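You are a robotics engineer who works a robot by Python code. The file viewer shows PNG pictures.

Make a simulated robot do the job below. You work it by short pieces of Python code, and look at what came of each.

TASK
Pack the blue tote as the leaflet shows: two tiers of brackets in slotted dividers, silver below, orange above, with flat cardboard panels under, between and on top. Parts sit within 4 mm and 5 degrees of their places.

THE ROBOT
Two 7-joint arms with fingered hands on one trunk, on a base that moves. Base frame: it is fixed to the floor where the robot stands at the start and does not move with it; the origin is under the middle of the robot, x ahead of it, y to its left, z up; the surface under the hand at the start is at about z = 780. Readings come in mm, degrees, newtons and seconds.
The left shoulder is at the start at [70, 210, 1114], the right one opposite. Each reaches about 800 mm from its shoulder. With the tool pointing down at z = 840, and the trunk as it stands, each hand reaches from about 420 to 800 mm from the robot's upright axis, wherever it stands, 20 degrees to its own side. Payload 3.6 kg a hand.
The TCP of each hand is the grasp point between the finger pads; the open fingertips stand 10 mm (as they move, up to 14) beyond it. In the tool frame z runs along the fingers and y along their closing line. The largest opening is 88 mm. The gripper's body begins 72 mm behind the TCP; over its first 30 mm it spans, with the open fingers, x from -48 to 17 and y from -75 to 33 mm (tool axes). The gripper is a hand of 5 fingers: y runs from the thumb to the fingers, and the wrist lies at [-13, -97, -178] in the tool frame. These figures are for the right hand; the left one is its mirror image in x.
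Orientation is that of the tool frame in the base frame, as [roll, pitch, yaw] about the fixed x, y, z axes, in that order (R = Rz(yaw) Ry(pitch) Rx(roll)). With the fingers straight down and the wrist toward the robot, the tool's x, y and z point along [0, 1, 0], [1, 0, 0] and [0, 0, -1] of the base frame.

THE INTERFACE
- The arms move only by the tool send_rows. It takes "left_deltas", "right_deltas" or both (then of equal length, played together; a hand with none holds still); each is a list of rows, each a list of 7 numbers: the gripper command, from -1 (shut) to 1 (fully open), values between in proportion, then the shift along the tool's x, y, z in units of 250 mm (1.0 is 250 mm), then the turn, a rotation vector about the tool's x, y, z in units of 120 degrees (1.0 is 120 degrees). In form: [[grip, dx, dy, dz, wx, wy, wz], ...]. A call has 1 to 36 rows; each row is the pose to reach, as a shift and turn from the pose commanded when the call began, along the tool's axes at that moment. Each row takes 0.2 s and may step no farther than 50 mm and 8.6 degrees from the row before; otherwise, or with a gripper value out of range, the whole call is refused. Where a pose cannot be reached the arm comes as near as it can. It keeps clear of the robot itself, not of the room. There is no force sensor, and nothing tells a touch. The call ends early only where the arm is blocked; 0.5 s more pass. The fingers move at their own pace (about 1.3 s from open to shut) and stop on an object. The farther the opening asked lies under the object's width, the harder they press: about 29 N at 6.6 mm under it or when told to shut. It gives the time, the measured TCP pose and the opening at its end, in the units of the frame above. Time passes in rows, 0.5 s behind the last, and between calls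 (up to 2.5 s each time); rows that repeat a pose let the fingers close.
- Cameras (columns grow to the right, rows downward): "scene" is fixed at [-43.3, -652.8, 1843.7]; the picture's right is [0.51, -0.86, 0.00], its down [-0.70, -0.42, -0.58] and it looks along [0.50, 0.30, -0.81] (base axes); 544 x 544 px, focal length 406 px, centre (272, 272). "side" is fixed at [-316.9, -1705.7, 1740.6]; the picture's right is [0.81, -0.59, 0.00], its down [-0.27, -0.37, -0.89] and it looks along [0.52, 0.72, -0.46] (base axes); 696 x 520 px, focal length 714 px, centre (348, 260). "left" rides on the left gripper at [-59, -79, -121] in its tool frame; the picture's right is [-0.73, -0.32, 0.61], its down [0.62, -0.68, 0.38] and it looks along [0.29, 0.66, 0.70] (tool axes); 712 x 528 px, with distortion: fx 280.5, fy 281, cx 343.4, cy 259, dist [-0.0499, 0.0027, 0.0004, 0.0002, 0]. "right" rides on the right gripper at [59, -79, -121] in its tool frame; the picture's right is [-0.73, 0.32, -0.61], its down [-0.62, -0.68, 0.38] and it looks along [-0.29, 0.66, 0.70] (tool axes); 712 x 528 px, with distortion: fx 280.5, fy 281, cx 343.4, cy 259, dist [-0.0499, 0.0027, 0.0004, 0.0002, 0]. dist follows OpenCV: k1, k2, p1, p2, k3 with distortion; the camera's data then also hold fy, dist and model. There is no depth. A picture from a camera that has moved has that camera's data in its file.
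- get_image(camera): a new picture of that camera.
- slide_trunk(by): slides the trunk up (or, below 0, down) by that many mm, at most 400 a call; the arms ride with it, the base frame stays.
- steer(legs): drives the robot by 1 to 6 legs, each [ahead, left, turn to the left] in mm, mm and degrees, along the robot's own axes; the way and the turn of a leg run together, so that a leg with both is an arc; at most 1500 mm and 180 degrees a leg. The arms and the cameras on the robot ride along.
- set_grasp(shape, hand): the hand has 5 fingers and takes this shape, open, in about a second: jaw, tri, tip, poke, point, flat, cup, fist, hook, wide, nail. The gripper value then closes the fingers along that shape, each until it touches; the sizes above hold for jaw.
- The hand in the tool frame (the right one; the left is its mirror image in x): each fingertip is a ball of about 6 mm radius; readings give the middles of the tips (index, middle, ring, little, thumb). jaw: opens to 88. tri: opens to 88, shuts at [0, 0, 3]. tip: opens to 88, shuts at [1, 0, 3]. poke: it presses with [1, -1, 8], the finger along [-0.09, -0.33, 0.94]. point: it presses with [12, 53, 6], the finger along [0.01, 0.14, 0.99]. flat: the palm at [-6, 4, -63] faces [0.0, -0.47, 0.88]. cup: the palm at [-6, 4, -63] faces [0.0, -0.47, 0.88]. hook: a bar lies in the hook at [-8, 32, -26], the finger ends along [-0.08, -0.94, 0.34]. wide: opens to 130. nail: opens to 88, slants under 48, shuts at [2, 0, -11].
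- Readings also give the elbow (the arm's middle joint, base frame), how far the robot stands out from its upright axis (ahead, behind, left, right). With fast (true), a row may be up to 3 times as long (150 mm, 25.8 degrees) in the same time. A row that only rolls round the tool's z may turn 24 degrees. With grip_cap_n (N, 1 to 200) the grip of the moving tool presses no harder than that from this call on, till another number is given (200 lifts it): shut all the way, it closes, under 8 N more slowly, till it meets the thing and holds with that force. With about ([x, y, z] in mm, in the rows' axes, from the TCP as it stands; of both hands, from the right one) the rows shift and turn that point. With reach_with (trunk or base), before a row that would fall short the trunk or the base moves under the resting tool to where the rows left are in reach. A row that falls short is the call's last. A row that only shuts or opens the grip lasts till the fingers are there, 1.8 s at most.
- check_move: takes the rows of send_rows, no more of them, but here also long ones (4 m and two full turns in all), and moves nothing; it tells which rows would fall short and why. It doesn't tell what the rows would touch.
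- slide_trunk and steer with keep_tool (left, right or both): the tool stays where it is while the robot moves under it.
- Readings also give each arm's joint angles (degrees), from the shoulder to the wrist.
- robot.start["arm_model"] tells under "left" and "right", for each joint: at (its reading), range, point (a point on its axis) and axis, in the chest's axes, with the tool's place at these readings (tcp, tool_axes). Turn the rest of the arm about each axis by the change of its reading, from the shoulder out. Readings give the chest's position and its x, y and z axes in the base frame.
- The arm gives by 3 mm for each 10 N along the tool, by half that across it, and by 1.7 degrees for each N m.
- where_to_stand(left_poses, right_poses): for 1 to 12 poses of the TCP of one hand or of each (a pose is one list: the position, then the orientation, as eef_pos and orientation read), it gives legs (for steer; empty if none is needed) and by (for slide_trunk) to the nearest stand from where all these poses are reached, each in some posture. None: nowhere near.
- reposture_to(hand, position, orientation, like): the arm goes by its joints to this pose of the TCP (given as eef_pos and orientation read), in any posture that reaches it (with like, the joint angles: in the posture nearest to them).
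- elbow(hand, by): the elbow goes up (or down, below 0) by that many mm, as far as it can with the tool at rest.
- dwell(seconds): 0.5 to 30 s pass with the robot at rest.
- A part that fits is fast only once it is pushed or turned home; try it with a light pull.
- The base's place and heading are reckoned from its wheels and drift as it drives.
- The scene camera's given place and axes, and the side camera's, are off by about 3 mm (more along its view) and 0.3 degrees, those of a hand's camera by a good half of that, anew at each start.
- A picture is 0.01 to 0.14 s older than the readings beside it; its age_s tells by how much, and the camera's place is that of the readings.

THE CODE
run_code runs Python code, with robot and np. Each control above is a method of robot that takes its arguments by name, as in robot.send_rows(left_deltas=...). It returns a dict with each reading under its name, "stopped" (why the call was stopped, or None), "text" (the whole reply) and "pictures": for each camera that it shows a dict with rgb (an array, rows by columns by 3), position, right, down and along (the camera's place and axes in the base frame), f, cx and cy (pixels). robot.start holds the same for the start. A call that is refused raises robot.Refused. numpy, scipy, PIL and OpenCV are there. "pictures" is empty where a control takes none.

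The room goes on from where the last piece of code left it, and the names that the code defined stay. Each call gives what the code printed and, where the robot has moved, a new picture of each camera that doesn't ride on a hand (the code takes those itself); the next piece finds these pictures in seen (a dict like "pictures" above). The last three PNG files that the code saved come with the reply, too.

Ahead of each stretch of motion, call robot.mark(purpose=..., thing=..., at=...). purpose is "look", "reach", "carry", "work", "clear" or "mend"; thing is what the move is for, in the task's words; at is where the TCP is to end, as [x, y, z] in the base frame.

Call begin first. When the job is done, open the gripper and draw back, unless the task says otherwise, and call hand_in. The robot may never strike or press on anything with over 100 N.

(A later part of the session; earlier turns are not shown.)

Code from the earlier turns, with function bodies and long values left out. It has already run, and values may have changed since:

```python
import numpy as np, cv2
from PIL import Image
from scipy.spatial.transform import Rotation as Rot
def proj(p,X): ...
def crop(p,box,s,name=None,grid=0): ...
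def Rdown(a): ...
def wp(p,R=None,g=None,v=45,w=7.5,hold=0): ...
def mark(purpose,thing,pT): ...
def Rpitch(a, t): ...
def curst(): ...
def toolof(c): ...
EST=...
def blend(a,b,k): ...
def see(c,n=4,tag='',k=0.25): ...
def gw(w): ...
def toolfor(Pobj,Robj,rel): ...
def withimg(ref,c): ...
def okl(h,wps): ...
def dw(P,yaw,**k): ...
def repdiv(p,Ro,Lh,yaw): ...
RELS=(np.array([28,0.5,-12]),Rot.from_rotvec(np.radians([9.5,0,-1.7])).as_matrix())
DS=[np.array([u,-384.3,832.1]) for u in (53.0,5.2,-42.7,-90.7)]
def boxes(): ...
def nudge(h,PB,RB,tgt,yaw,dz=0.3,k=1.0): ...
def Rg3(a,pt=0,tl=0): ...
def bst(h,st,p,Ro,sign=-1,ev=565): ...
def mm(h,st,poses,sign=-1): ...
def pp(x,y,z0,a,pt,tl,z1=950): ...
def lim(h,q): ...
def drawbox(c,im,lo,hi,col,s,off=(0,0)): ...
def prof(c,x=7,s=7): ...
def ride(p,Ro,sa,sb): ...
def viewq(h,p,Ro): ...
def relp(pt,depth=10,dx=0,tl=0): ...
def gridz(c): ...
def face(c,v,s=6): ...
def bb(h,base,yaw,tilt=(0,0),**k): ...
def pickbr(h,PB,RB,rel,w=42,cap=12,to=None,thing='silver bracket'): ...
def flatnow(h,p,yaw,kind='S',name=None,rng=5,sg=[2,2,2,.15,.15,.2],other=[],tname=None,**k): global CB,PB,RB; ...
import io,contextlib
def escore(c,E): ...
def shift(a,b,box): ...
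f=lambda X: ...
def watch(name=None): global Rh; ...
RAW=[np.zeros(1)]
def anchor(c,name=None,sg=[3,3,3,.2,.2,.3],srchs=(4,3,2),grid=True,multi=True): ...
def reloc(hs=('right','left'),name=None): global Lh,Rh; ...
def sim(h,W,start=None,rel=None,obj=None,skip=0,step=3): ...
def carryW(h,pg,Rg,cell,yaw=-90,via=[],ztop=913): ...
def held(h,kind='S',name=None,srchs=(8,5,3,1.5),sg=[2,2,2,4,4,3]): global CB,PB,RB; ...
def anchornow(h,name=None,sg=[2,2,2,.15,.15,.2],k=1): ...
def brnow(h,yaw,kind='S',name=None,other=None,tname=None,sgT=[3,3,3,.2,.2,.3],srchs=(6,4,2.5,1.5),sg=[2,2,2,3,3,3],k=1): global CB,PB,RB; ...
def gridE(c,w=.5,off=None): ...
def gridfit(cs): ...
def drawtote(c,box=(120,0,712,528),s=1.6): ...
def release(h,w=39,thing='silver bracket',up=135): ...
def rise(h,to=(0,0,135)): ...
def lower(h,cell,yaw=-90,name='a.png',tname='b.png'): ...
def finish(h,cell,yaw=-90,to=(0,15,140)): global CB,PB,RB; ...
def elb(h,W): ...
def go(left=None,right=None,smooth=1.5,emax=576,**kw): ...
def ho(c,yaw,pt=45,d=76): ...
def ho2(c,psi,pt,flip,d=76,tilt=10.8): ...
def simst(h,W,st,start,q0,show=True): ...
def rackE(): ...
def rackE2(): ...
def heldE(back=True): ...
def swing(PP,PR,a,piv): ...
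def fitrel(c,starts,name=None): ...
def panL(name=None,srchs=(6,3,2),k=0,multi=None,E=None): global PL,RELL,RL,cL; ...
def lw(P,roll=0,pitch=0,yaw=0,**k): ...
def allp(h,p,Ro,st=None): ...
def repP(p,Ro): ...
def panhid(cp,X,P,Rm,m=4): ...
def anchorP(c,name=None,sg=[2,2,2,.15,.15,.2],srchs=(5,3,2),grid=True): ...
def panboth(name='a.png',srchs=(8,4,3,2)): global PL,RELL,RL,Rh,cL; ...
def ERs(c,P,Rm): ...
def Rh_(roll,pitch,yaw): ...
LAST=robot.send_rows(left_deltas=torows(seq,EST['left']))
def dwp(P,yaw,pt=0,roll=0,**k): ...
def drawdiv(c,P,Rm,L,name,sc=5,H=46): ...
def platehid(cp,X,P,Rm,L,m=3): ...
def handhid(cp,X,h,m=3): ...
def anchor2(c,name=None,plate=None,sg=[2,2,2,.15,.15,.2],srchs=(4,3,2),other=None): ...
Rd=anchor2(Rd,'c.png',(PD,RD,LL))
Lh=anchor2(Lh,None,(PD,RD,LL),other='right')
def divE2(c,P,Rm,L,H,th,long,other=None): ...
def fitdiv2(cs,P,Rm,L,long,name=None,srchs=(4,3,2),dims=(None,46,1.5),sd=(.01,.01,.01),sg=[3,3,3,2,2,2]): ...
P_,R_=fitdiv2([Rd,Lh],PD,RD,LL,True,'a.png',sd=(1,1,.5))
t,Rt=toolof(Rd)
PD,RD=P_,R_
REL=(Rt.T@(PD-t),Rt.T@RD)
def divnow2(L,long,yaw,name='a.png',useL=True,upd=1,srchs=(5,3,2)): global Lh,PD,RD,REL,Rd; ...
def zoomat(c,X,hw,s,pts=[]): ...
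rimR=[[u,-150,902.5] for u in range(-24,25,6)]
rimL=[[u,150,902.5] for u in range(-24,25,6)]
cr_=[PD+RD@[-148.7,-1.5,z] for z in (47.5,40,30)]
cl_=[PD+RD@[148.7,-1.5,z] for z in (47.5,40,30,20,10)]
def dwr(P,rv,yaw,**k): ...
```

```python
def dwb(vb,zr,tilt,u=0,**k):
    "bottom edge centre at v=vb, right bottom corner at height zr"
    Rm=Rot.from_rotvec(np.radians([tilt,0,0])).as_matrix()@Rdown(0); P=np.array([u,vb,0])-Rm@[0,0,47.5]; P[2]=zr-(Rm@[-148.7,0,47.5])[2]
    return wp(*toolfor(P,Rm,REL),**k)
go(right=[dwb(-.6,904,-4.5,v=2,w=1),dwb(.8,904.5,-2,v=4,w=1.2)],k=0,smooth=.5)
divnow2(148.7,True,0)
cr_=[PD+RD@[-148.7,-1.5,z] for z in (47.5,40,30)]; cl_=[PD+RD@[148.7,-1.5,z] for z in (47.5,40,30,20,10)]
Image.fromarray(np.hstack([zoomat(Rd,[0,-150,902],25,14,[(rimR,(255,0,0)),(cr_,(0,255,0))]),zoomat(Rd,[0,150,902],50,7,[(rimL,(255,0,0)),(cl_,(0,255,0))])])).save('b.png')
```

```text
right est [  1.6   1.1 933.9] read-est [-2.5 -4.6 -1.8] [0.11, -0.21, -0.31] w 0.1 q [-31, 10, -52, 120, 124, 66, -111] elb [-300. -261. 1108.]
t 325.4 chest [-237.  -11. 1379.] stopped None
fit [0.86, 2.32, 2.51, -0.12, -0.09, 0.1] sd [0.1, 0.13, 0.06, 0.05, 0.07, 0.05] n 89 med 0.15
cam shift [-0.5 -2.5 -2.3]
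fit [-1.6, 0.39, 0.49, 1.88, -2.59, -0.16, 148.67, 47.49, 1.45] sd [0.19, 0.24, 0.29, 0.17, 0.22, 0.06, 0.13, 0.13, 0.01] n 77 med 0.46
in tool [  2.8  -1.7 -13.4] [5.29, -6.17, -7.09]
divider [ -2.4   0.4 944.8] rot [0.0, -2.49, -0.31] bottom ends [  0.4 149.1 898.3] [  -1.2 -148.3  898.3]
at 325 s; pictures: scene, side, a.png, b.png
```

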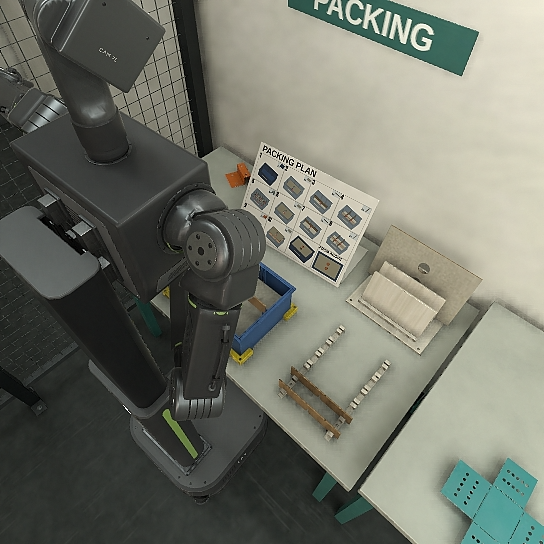

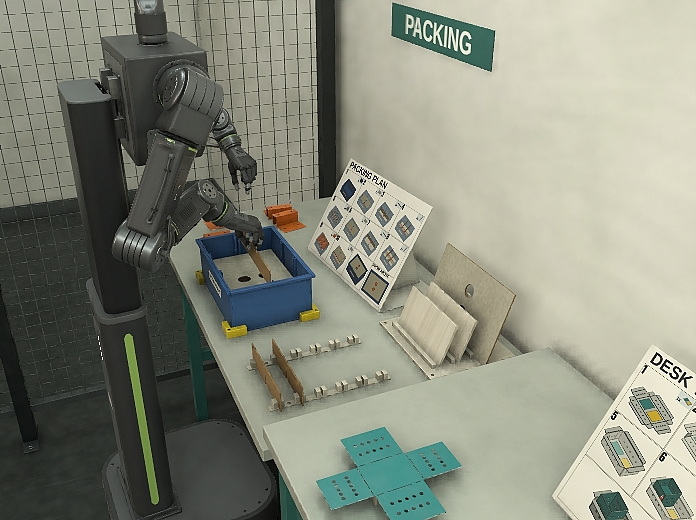

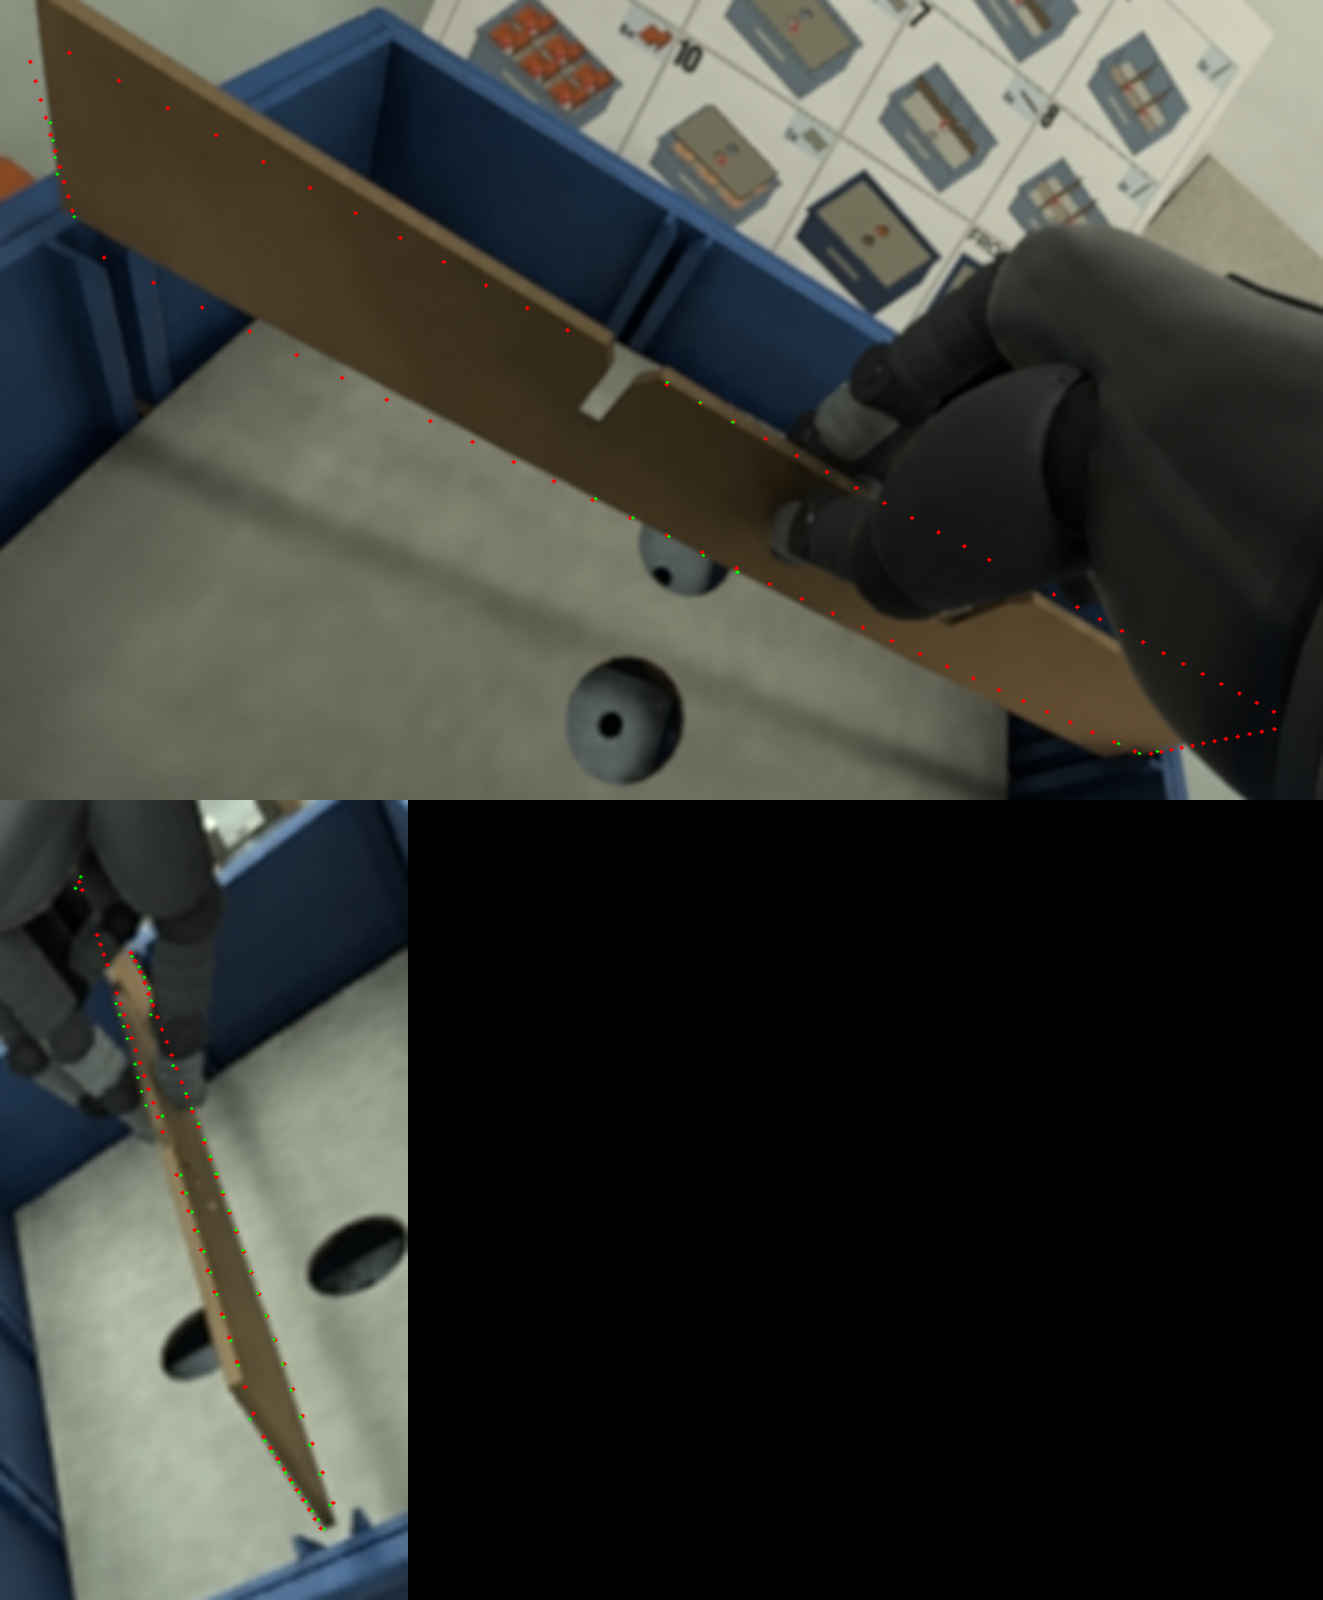

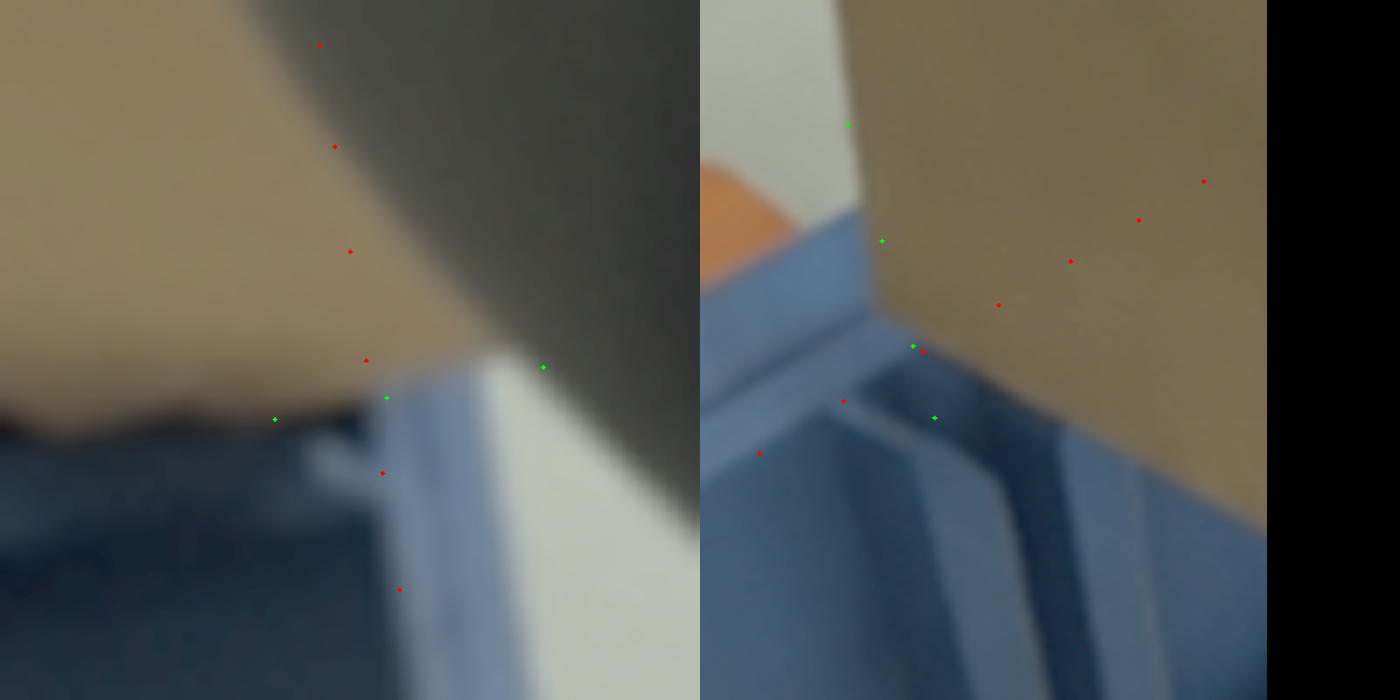

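```python
o=[]
for a in (2,3,4,5):
    R0=Rot.from_rotvec(np.radians([a,0,0])).as_matrix()@Rdown(0)
    with contextlib.redirect_stdout(io.StringIO()): P_,R_=fitdiv2([Rd,Lh],np.array([-.5,-2,945.]),R0,148.7,True,None,srchs=(8,4,2),dims=(0,47.5,1.45),sd=(.2,.2,.02))
    o.append((int((np.abs(RAW[0])<1.5).sum()),P_,R_)); print(o[-1][0],end=' '); repdiv(P_,R_,148.7,0)
_,P_,R_=max(o,key=lambda a:a[0])
PD,RD=fitdiv2([Rd,Lh],P_,R_,148.7,True,'a.png',srchs=(3,2),dims=(0,47.5,1.45),sd=(.5,.2,.02)); repdiv(PD,RD,148.7,0)
t,Rt=toolof(Rd); REL=(Rt.T@(PD-t),Rt.T@RD); print('in tool',REL[0],np.round(np.degrees(Rot.from_matrix(REL[1]).as_rotvec()),2).tolist())
print('right edge at rim level',[PD+RD@[-148.7,0,z] for z in (47.5,35,30)])
cr_=[PD+RD@[-148.7,-1.5,z] for z in (47.5,40,30)]; cl_=[PD+RD@[148.7,-1.5,z] for z in (47.5,40,30,20,10)]
Image.fromarray(np.hstack([zoomat(Rd,[0,-150,902],25,14,[(rimR,(255,0,0)),(cr_,(0,255,0))]),zoomat(Lh,[0,150,902],25,14,[(rimL,(255,0,0)),(cl_,(0,255,0))])])).save('b.png')
```

```text
110 divider [ -0.8  -1.5 944.6] rot [4.19, 0.12, -0.04] bottom ends [ -0.8 150.2 909.1] [  -1.  -146.4  887.4]
111 divider [ -0.8  -1.5 944.6] rot [4.18, 0.12, -0.05] bottom ends [ -0.8 150.2 909.1] [  -1.1 -146.4  887.4]
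110 divider [ -0.8  -1.6 944.6] rot [4.19, 0.12, -0.05] bottom ends [ -0.8 150.1 909.1] [  -1.1 -146.5  887.4]
105 divider [ -0.6  -1.6 944.2] rot [4.38, 0.03, 0.04] bottom ends [ -0.8 150.2 909.2] [  -0.6 -146.3  886.5]
fit [0.04, -0.27, -0.09, 0.04, -0.03, 0.02, 148.99, 47.69, 1.45] sd [0.09, 0.28, 0.18, 0.09, 0.11, 0.04, 0.25, 0.11, 0.01] n 122 med 0.18
divider [ -0.8  -1.8 944.5] rot [4.22, 0.09, -0.02] bottom ends [ -0.8 149.9 909.1] [  -0.9 -146.7  887.2]
in tool [  0.8   0.2 -13.2] [8.14, -2.12, -6.94]
right edge at rim level [array([  -0.9, -146.6,  886.2]), array([  -0.9, -147.5,  898.7]), array([  -0.9, -147.9,  903.7])]
at 325 s; pictures: a.png, b.png
```

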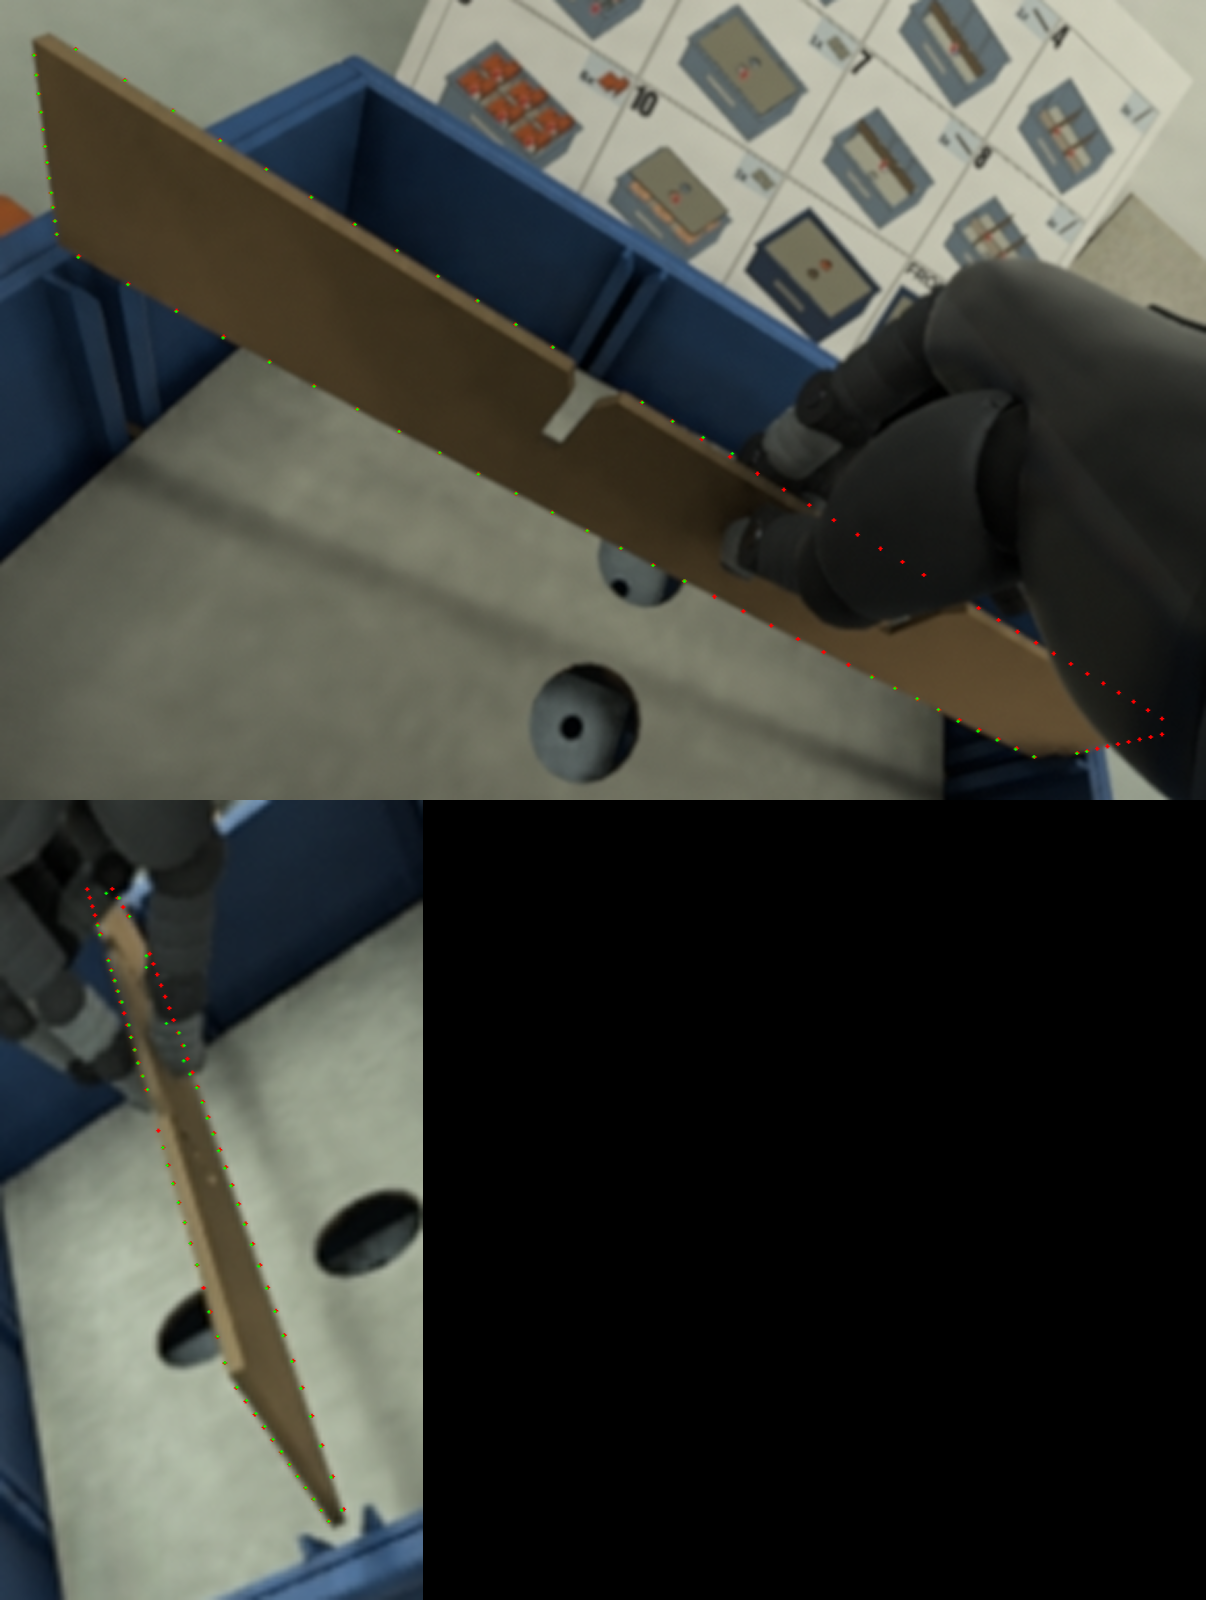

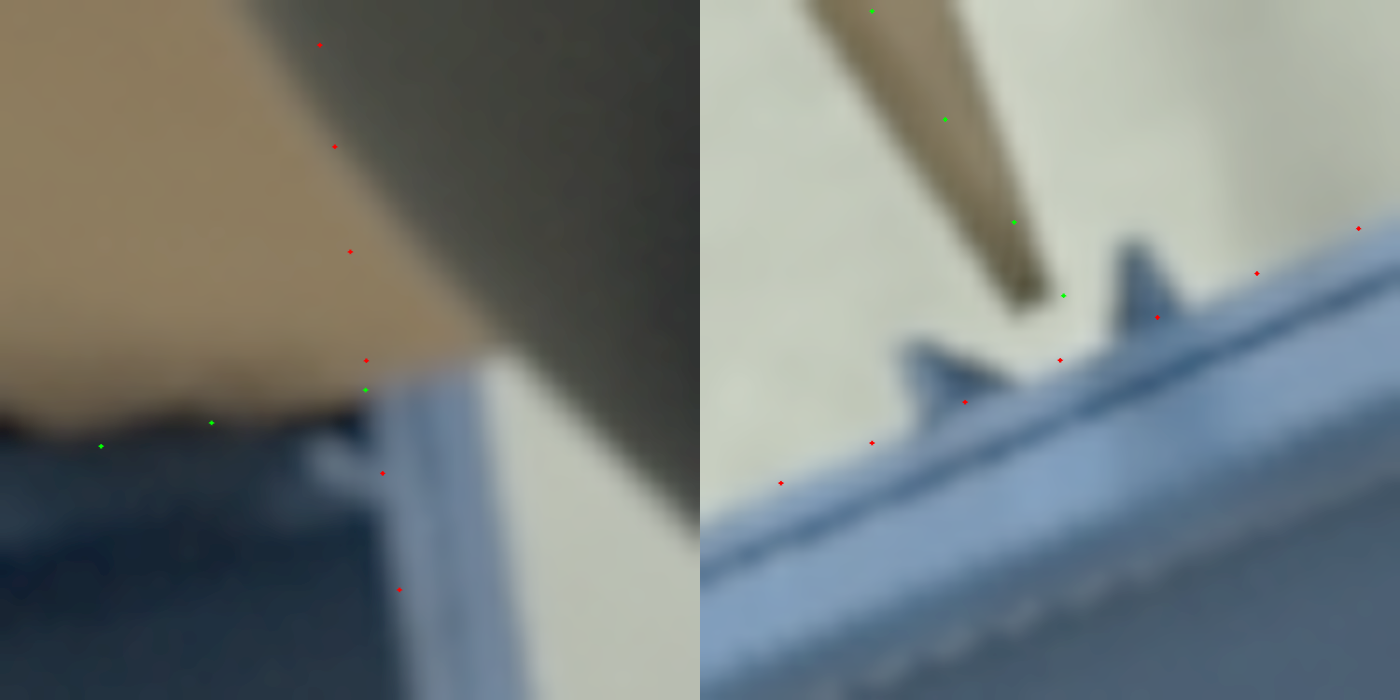

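```python
EST['right']=(t,Rt)
go(right=[dwb(-.1,889.5,3.2,v=1.5,w=.6),dwb(-.5,892,1.6,v=2,w=.8),dwb(-.3,889,0.2,v=3,w=.8)],k=0,smooth=.5)
divnow2(148.9,True,0,srchs=(9,5,3,2))
```

```text
right est [  1.6  -0.8 923.9] read-est [-1.8 -2.5  2.4] [0.07, -0.24, 0.15] w 0.1 q [-30, 8, -52, 117, 122, 68, -113] elb [-296. -249. 1104.]
t 327.2 chest [-237.  -12. 1379.] stopped None
fit [0.05, 0.44, -1.22, -0.06, -0.05, -0.19] sd [0.1, 0.13, 0.06, 0.05, 0.07, 0.06] n 87 med 0.13
cam shift [-0.1 -0.9  1.4]
fit [-0.06, -0.34, -0.35, 0.73, -0.13, -0.55, 148.97, 47.6, 1.45] sd [0.08, 0.16, 0.16, 0.08, 0.11, 0.04, 0.12, 0.12, 0.01] n 109 med 0.15
in tool [  0.4   0.1 -12.9] [8.03, -1.42, -6.34]
divider [ -0.1  -1.3 937.9] rot [0.99, -0.09, -0.36] bottom ends [  0.9 148.4 894. ] [  -0.9 -149.4  888.8]
at 327 s; pictures: scene, side, a.png
```

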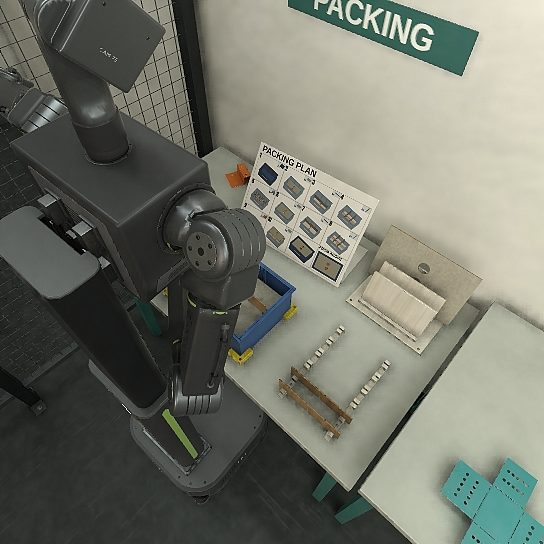

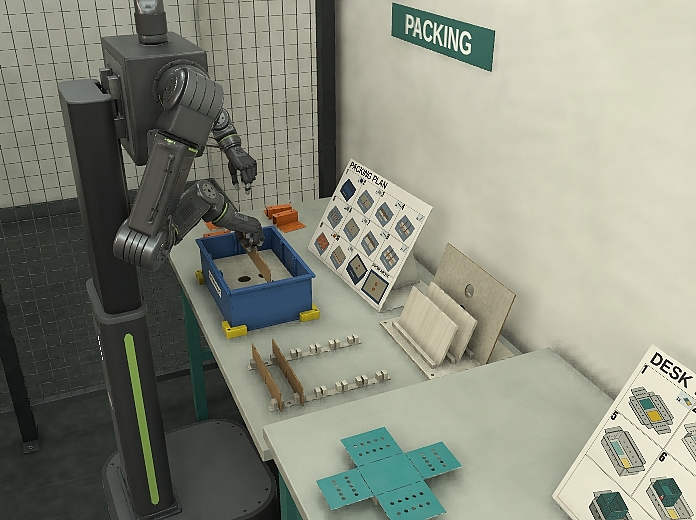

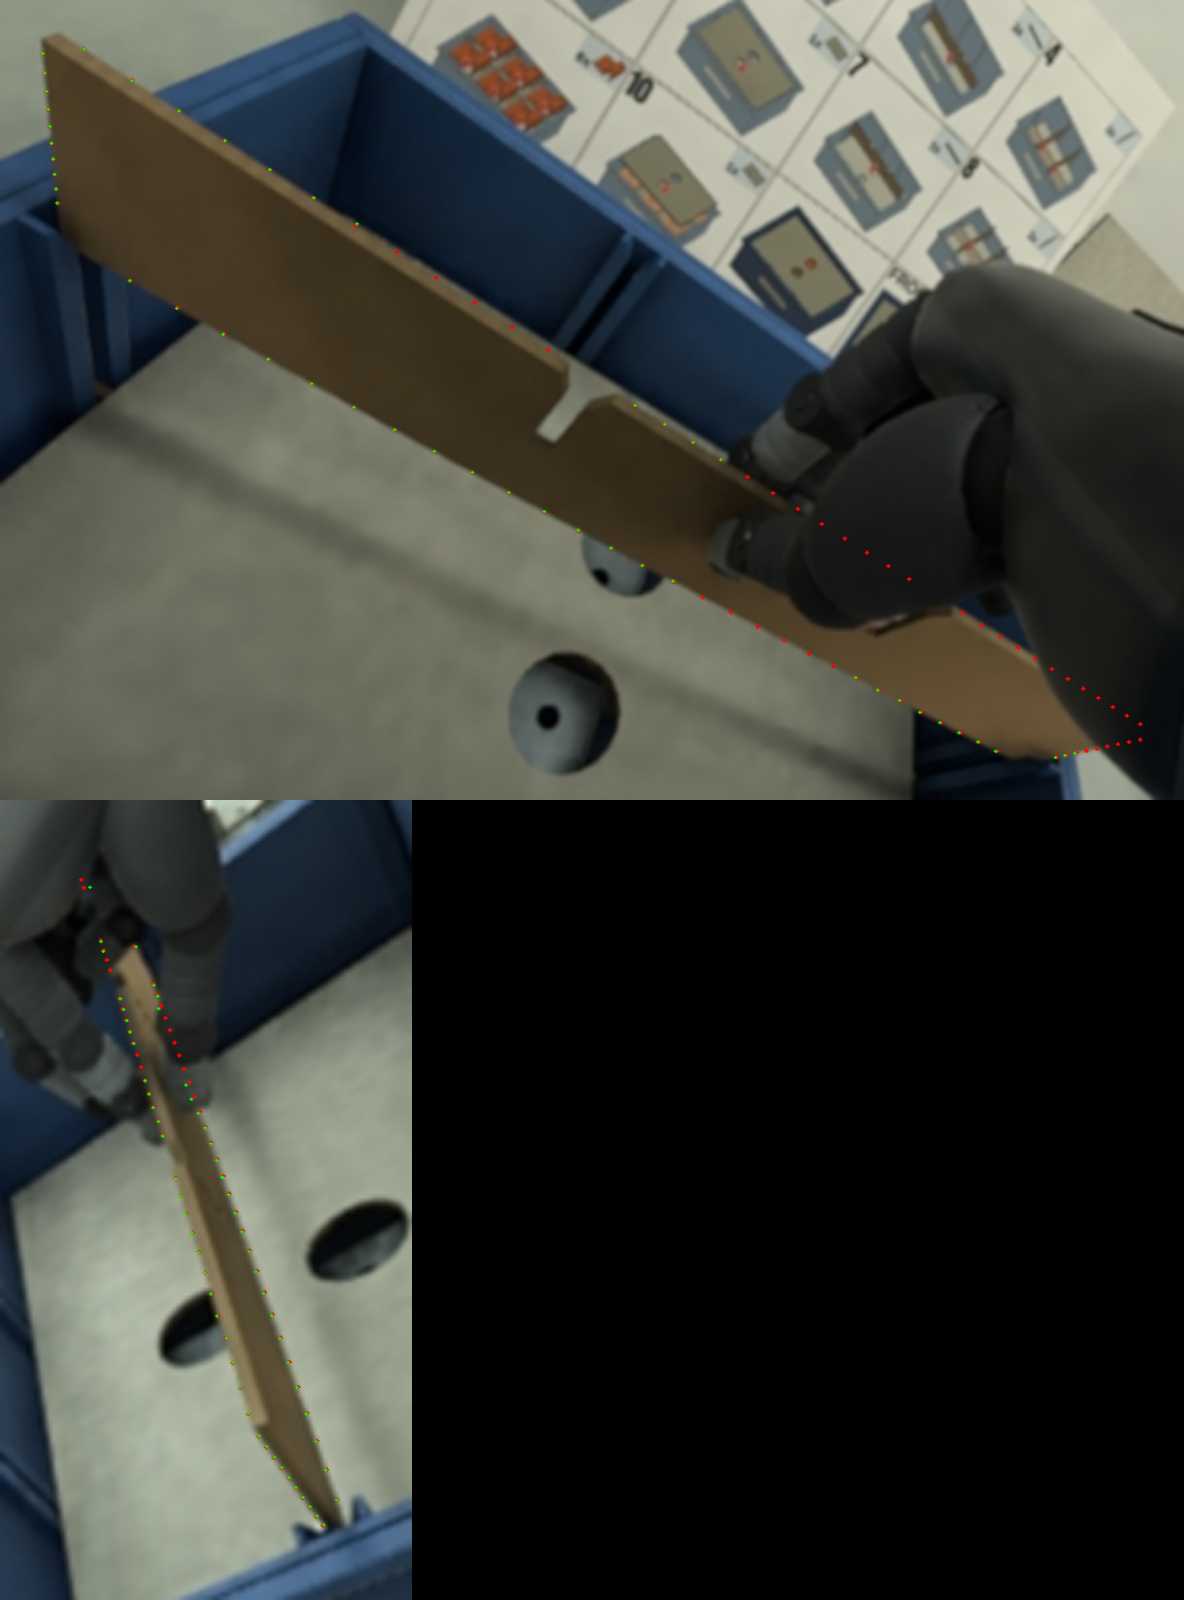

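```python
mark('carry','long divider',[0,0,876])
go(right=[dwb(-.1,884,.3,v=4,w=1),dwb(0,850,0,v=9,w=1),dwb(0,841.5,0,v=4)],k=0)
divnow2(148.9,True,0,srchs=(7,4,2))
```

```text
right est [  1.6  -0.2 876.2] read-est [-0.9 -1.5  0.9] [-0.08, -0.25, -0.4] w 0.1 q [-28, 8, -51, 106, 120, 64, -106] elb [-283. -246. 1099.]
t 329.3 chest [-237.  -12. 1379.] stopped None
fit [0.42, -0.25, 0.48, -0.06, 0.14, 0.05] sd [0.08, 0.12, 0.06, 0.04, 0.06, 0.05] n 88 med 0.1
cam shift [-0.6  0.2 -0.6]
fit [-0.68, -0.01, -0.09, 1.95, -0.46, 1.14, 148.9, 47.57, 1.45] sd [0.17, 2.0, 0.27, 0.18, 0.15, 0.1, 0.13, 0.13, 0.01] n 83 med 0.4
in tool [  0.3  -0.6 -12.9] [7.69, 0.64, -7.34]
divider [ -1.1   0.3 888.4] rot [2.01, -0.6, 1.1] bottom ends [ -3.5 150.7 847.2] [   2.3 -146.9  836.7]
at 329 s; pictures: scene, side, a.png
```

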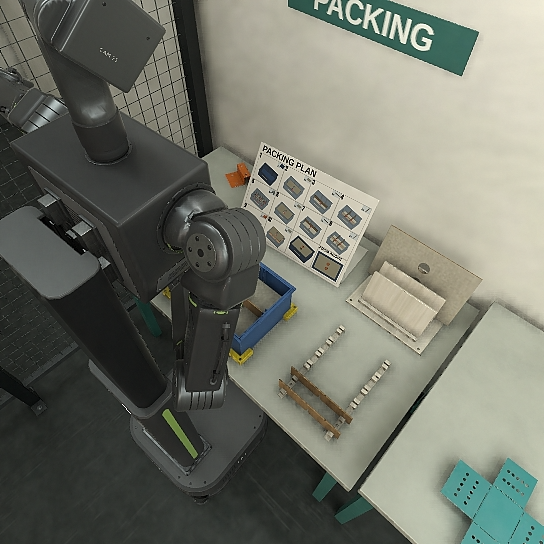

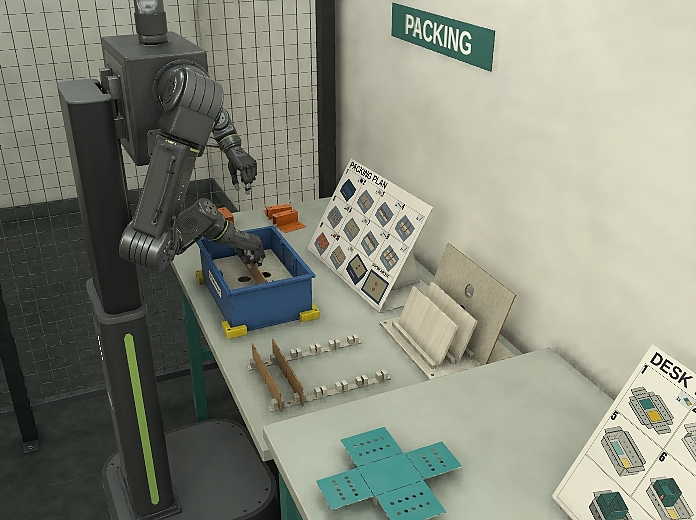

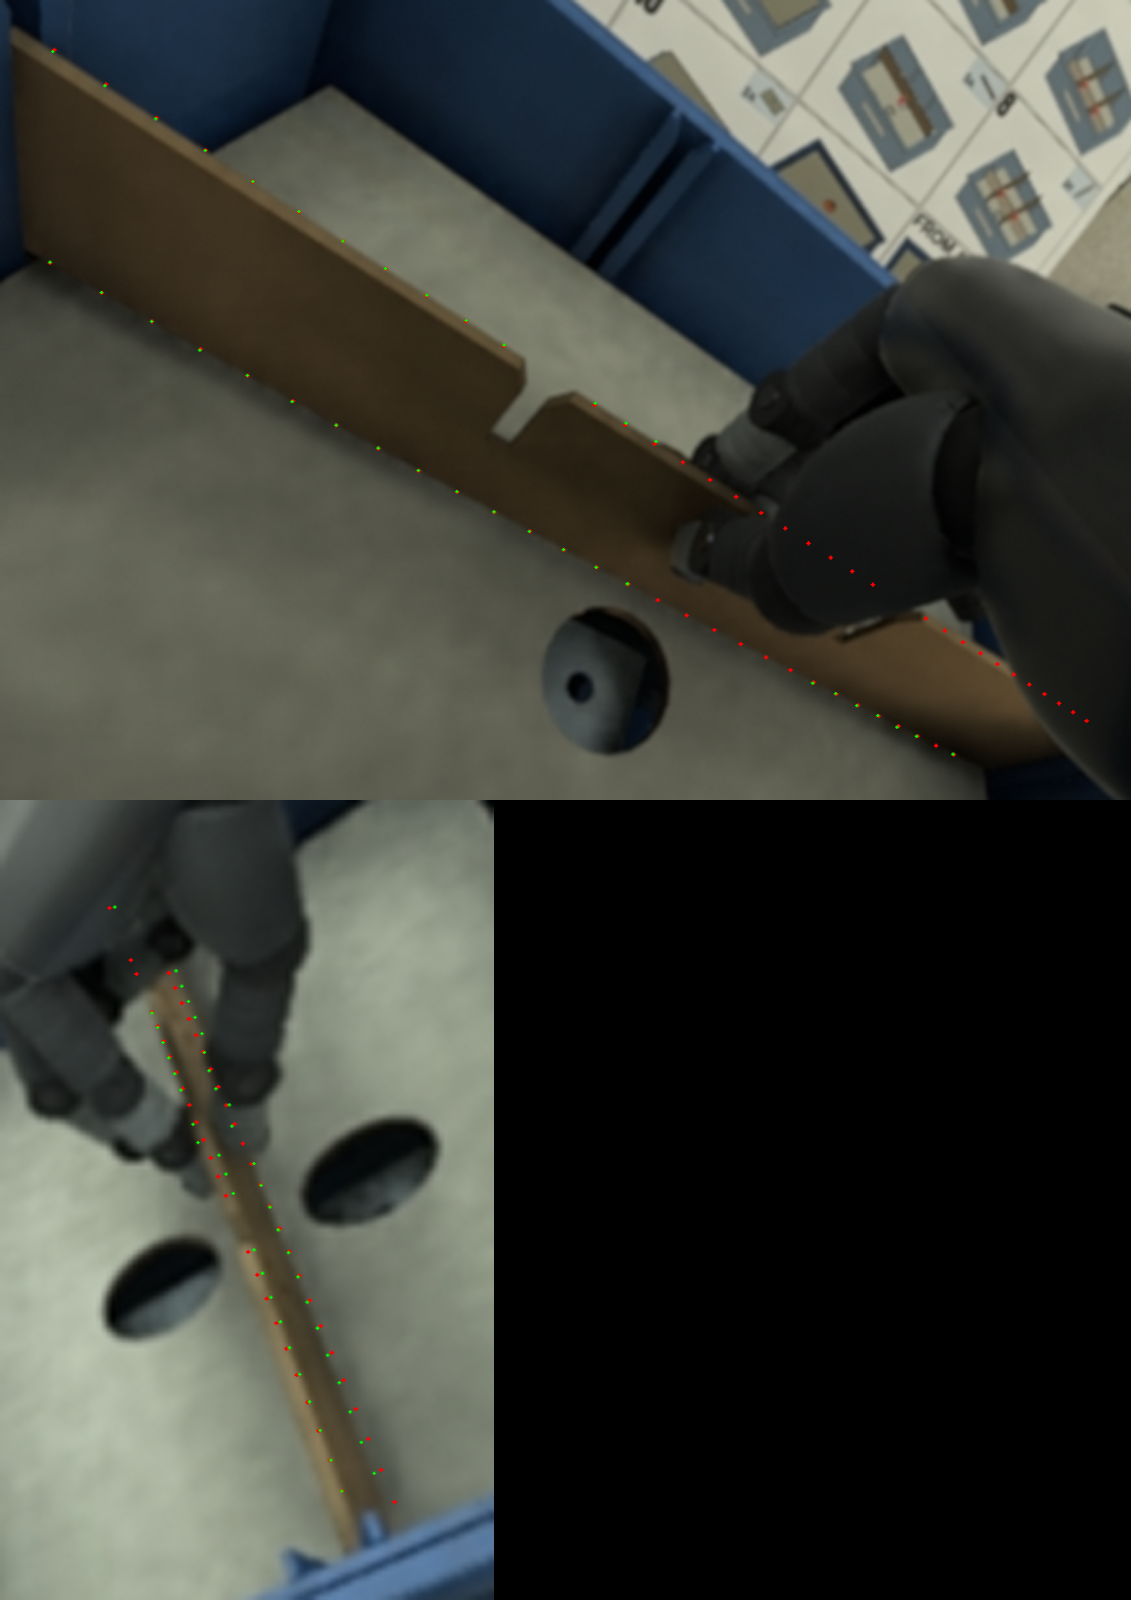

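```python
P_,R_=fitdiv2([Rd],np.array([0,0,889.]),Rdown(0),148.9,True,'a.png',srchs=(6,3,2),dims=(0,47.6,1.45),sd=(.01,.01,.01),sg=[.5,.3,3,2,.7,.1]); repdiv(P_,R_,148.9,0)
print(Rd['position'])
```

```text
fit [-0.16, 0.0, -0.52, 0.17, 0.62, 0.01, 148.9, 47.6, 1.45] sd [0.31, 0.2, 0.36, 0.11, 0.17, 0.06, 0.01, 0.01, 0.01] n 38 med 0.1
divider [ -0.2   0.  888.5] rot [0.17, 0.62, 0.01] bottom ends [ -0.7 149.  842.4] [  -0.6 -148.8  841.6]
[-88.   62.1 986.1]
at 329 s; pictures: a.png
```

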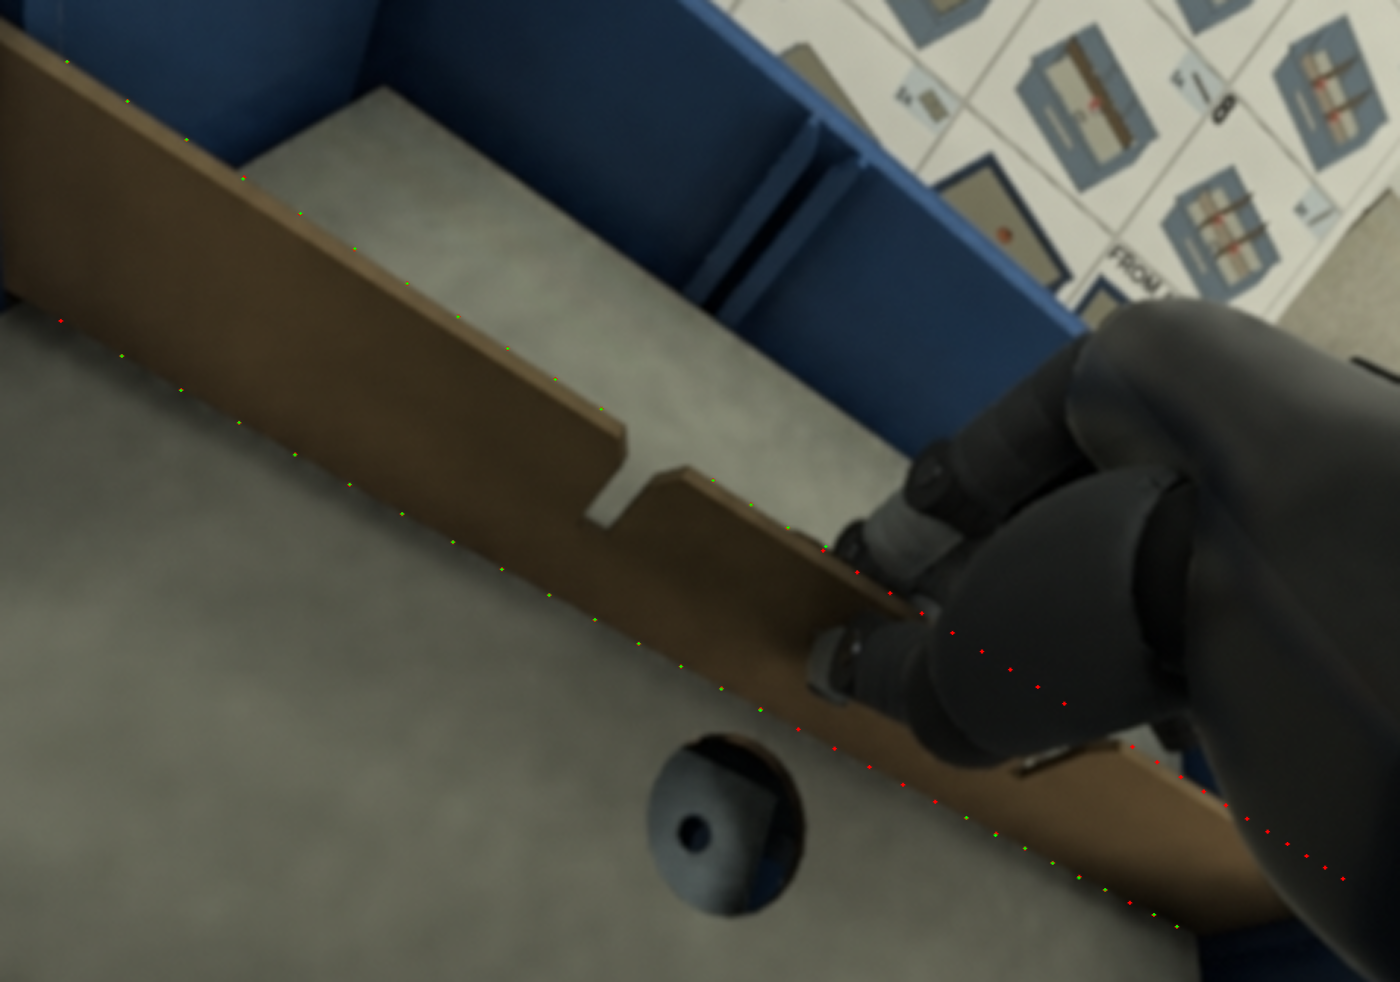

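```python
print(DS,RELS)
DS2=[np.array([-46.,-387,832]),np.array([-94.,-387,832])]
RELS=(np.array([27,.8,-12.]),Rot.from_rotvec(np.radians([10,0,-2.])).as_matrix())
def sw(P,yaw,pt=0,**k): return wp(*toolfor(P,Rpitch(yaw,pt),RELS),**k)
q=LAST['right_joint angles']; s0=EST['right']; Wall=[]
for i,vv in ((0,50),(1,-50)):
    pg,Rg_=toolfor(DS2[i],Rdown(0),RELS)
    W=[wp(s0[0]+[0,0,50],s0[1]),wp([20,-230,950],Rpitch(20 if i==0 else 45,10)),wp(pg+[0,0,55],Rg_),wp(pg)]; Wall+=W
    s0,q,_,pl=simst('right',W,curst(),s0,q)
    W=[wp(pg+[0,0,60],Rg_),wp([25,-260,975],Rpitch(40,8)),sw([0,vv,957],90),sw([0,vv,889],90)]; Wall+=W
    s0,q,_,pl=simst('right',W,curst(),s0,q)
print(okl('right',Wall))
```

```text
[array([  53. , -384.3,  832.1]), array([   5.2, -384.3,  832.1]), array([ -42.7, -384.3,  832.1]), array([ -90.7, -384.3,  832.1])] (array([ 28. ,   0.5, -12. ]), array([[ 1. ,  0. , -0. ],
       [-0. ,  1. , -0.2],
       [-0. ,  0.2,  1. ]]))
right 14 rows; margin 0 j 1 row 9 err 0.3 dq 16 elb v -241 -507 end [-51, 58, -22, 94, 93, 31, -33]
right 17 rows; margin 0 j 5 row 8 err 0.3 dq 48 elb v -285 -522 end [63, 19, -133, 103, 158, 19, -98]
right 17 rows; margin 1 j 5 row 1 err 0.1 dq 10 elb v -285 -518 end [26, 65, -138, 93, 118, 75, -17]
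right 17 rows; margin 0 j 5 row 13 err 0.3 dq 13 elb v -389 -523 end [58, 41, -127, 108, 158, 9, -114]
every row is in reach
at 329 s; pictures: scene, side
```

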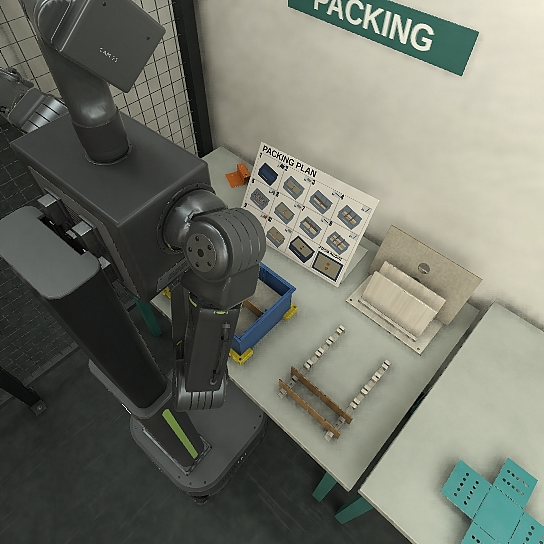

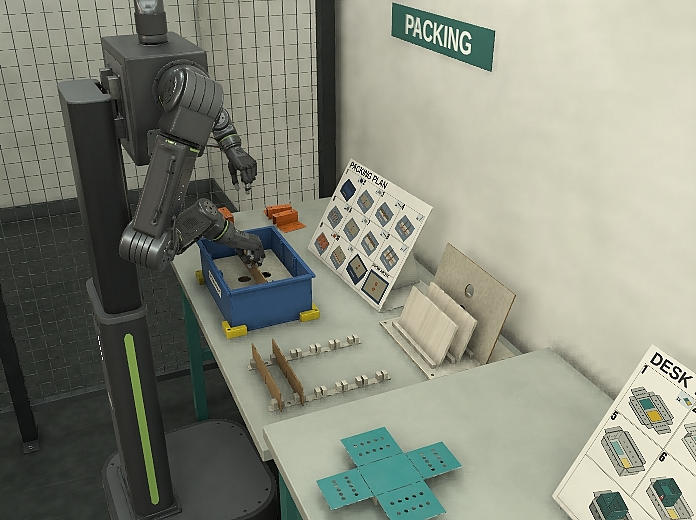

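```python
for i,vv in ((0,50),(1,-50)):
    pg,Rg_=toolfor(DS2[i],Rdown(0),RELS); allp('right',pg,Rg_); allp('right',pg+[0,0,70],Rg_)
    w=sw([0,vv,957],90); allp('right',w['p'],w['R'])
allp('right',[25,-260,975],Rpitch(40,8))
```

```text
[ -46. -414.  820.]
     [-20, 72, -69, 94, -73, -50, 152] 19 [37, -491, -119]
     [-54, 54, -16, 94, -90, -26, 147] 12 [-65, -452, -132]
     [-51, 15, 23, 94, 99, -18, -79] 15 [-141, -300, -206]
     [-29, -11, 57, 94, 71, -54, -84] 12 [-66, -174, -275]
     [-20, 72, -69, 94, 107, 50, -28] 31 [37, -491, -119]
     [-54, 54, -16, 94, 90, 26, -33] 12 [-65, -452, -132]
     [-53, 20, 18, 94, -70, 13, 96] 13 [-141, -324, -194]
     [-34, -8, 51, 94, -106, 48, 98] 15 [-87, -190, -265]
     [-1, 73, -92, 94, 111, 55, -25] 25 [64, -492, -119]
[ -46. -414.  890.]
     [-53, 82, -37, 110, -70, -51, 148] 12 [34, -510, -55]
     [-62, 20, 25, 110, 80, -15, -50] 3 [-171, -325, -154]
     [-56, 9, 33, 110, 78, -28, -57] 9 [-167, -272, -188]
     [-48, -1, 42, 110, 74, -41, -63] 17 [-146, -221, -220]
     [-39, -10, 53, 110, 69, -54, -68] 13 [-109, -179, -250]
     [0, 85, -94, 110, -68, -57, 151] 21 [66, -511, -56]
     [-53, 82, -37, 110, 110, 51, -32] 12 [34, -510, -55]
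     [-62, 20, 25, 110, -100, 15, 130] 3 [-171, -325, -154]
     [-56, 9, 33, 110, -102, 28, 123] 9 [-167, -272, -188]
     [-48, -1, 42, 110, -106, 41, 117] 17 [-146, -221, -220]
     [-39, -10, 53, 110, -111, 54, 112] 13 [-109, -179, -250]
     [0, 85, -94, 110, 112, 57, -29] 23 [66, -511, -56]
[ 27.  50. 945.]
     [79, 16, -140, 116, -20, -26, 93] 6 [359, -274, -79]
     [56, 32, -112, 116, 22, -27, 28] 27 [289, -347, -164]
     [24, 34, -77, 116, 41, -42, -14] 27 [186, -356, -243]
     [-2, 21, -46, 116, 42, -61, -40] 19 [79, -299, -294]
     [79, 16, -140, 116, 160, 26, -87] 4 [359, -274, -79]
     [48, 34, -104, 116, -150, 30, -165] 7 [266, -356, -185]
     [17, 32, -68, 116, -137, 47, 159] 13 [158, -347, -259]
     [4, 25, -53, 116, -137, 56, 146] 24 [104, -319, -285]
     [-7, 16, -40, 116, -140, 66, 134] 15 [55, -276, -300]
     [-15, 5, -30, 116, -144, 74, 123] 6 [16, -222, -303]
[ -94. -414.  820.]
     [-48, 65, -40, 93, -86, -45, 153] 18 [-26, -477, -117]
     [-62, 44, -5, 93, -114, -22, 161] 4 [-115, -418, -131]
     [-49, 1, 38, 93, 96, -34, -89] 17 [-147, -233, -219]
     [-26, -16, 69, 93, 71, -63, -93] 7 [-56, -152, -276]
     [158, 109, 106, 93, -77, -57, 156] 12 [27, -489, -120]
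     [-48, 65, -40, 93, 94, 45, -27] 18 [-26, -477, -117]
     [-62, 38, 1, 93, 52, 17, -10] 3 [-131, -398, -138]
     [-52, 6, 32, 93, -77, 28, 89] 13 [-156, -255, -206]
     [-26, -16, 69, 93, -109, 63, 87] 7 [-56, -152, -276]
     [-37, 68, -55, 93, 99, 51, -26] 28 [0, -485, -117]
[ -94. -414.  890.]
     [-60, 4, 36, 109, 91, -30, -73] 5 [-185, -247, -171]
     [-52, -6, 46, 109, 83, -44, -74] 14 [-161, -200, -205]
     [-42, -13, 58, 109, 76, -57, -77] 9 [-123, -162, -237]
     [-3, 84, -100, 109, -72, -65, 153] 16 [60, -510, -62]
     [129, 98, 133, 109, -75, -58, 151] 14 [29, -509, -57]
     [-60, 4, 36, 109, -89, 30, 107] 5 [-185, -247, -171]
     [-52, -6, 46, 109, -97, 44, 106] 14 [-161, -200, -205]
     [-42, -13, 58, 109, -104, 57, 103] 9 [-123, -162, -237]
     [-3, 84, -100, 109, 108, 65, -27] 16 [60, -510, -62]
     [129, 98, 133, 109, 105, 58, -29] 14 [29, -509, -57]
[ 27. -50. 945.]
     [74, 42, -137, 122, -17, -15, 70] 9 [296, -397, -85]
     [49, 53, -105, 122, 42, -21, -4] 21 [220, -435, -144]
     [15, 51, -66, 122, 57, -37, -32] 21 [136, -430, -203]
     [-8, 38, -38, 122, 57, -55, -48] 21 [58, -384, -253]
     [-19, 20, -20, 122, 52, -73, -62] 7 [1, -305, -284]
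     [59, 50, -118, 122, -152, 16, -165] 6 [247, -427, -124]
     [26, 53, -79, 122, -125, 31, 155] 17 [164, -436, -184]
     [6, 48, -55, 122, -122, 43, 142] 21 [109, -419, -221]
     [-8, 38, -38, 122, -123, 55, 132] 21 [58, -384, -253]
     [-16, 26, -25, 122, -126, 67, 122] 13 [17, -334, -276]
[  25 -260  975]
     [-60, 97, -12, 133, -54, -27, 110] 5 [110, -514, -9]
     [-62, 54, 11, 133, 49, -23, -16] 4 [-71, -461, -108]
     [-57, 40, 15, 133, 59, -35, -34] 9 [-107, -413, -149]
     [-52, 27, 19, 133, 62, -48, -45] 11 [-126, -354, -189]
     [-46, 13, 24, 133, 61, -62, -54] 11 [-126, -291, -224]
     [-39, 1, 31, 133, 58, -75, -62] 6 [-106, -226, -253]
     [-60, 97, -12, 133, 126, 27, -70] 5 [110, -514, -9]
     [-62, 54, 11, 133, -131, 23, 164] 4 [-71, -461, -108]
     [-57, 40, 15, 133, -121, 35, 146] 9 [-107, -413, -149]
     [-52, 27, 19, 133, -118, 48, 135] 11 [-126, -354, -189]
     [-46, 13, 24, 133, -119, 62, 126] 11 [-126, -291, -224]
     [-39, 1, 31, 133, -122, 75, 118] 6 [-106, -226, -253]
at 329 s; pictures: none, as the robot has not moved
```

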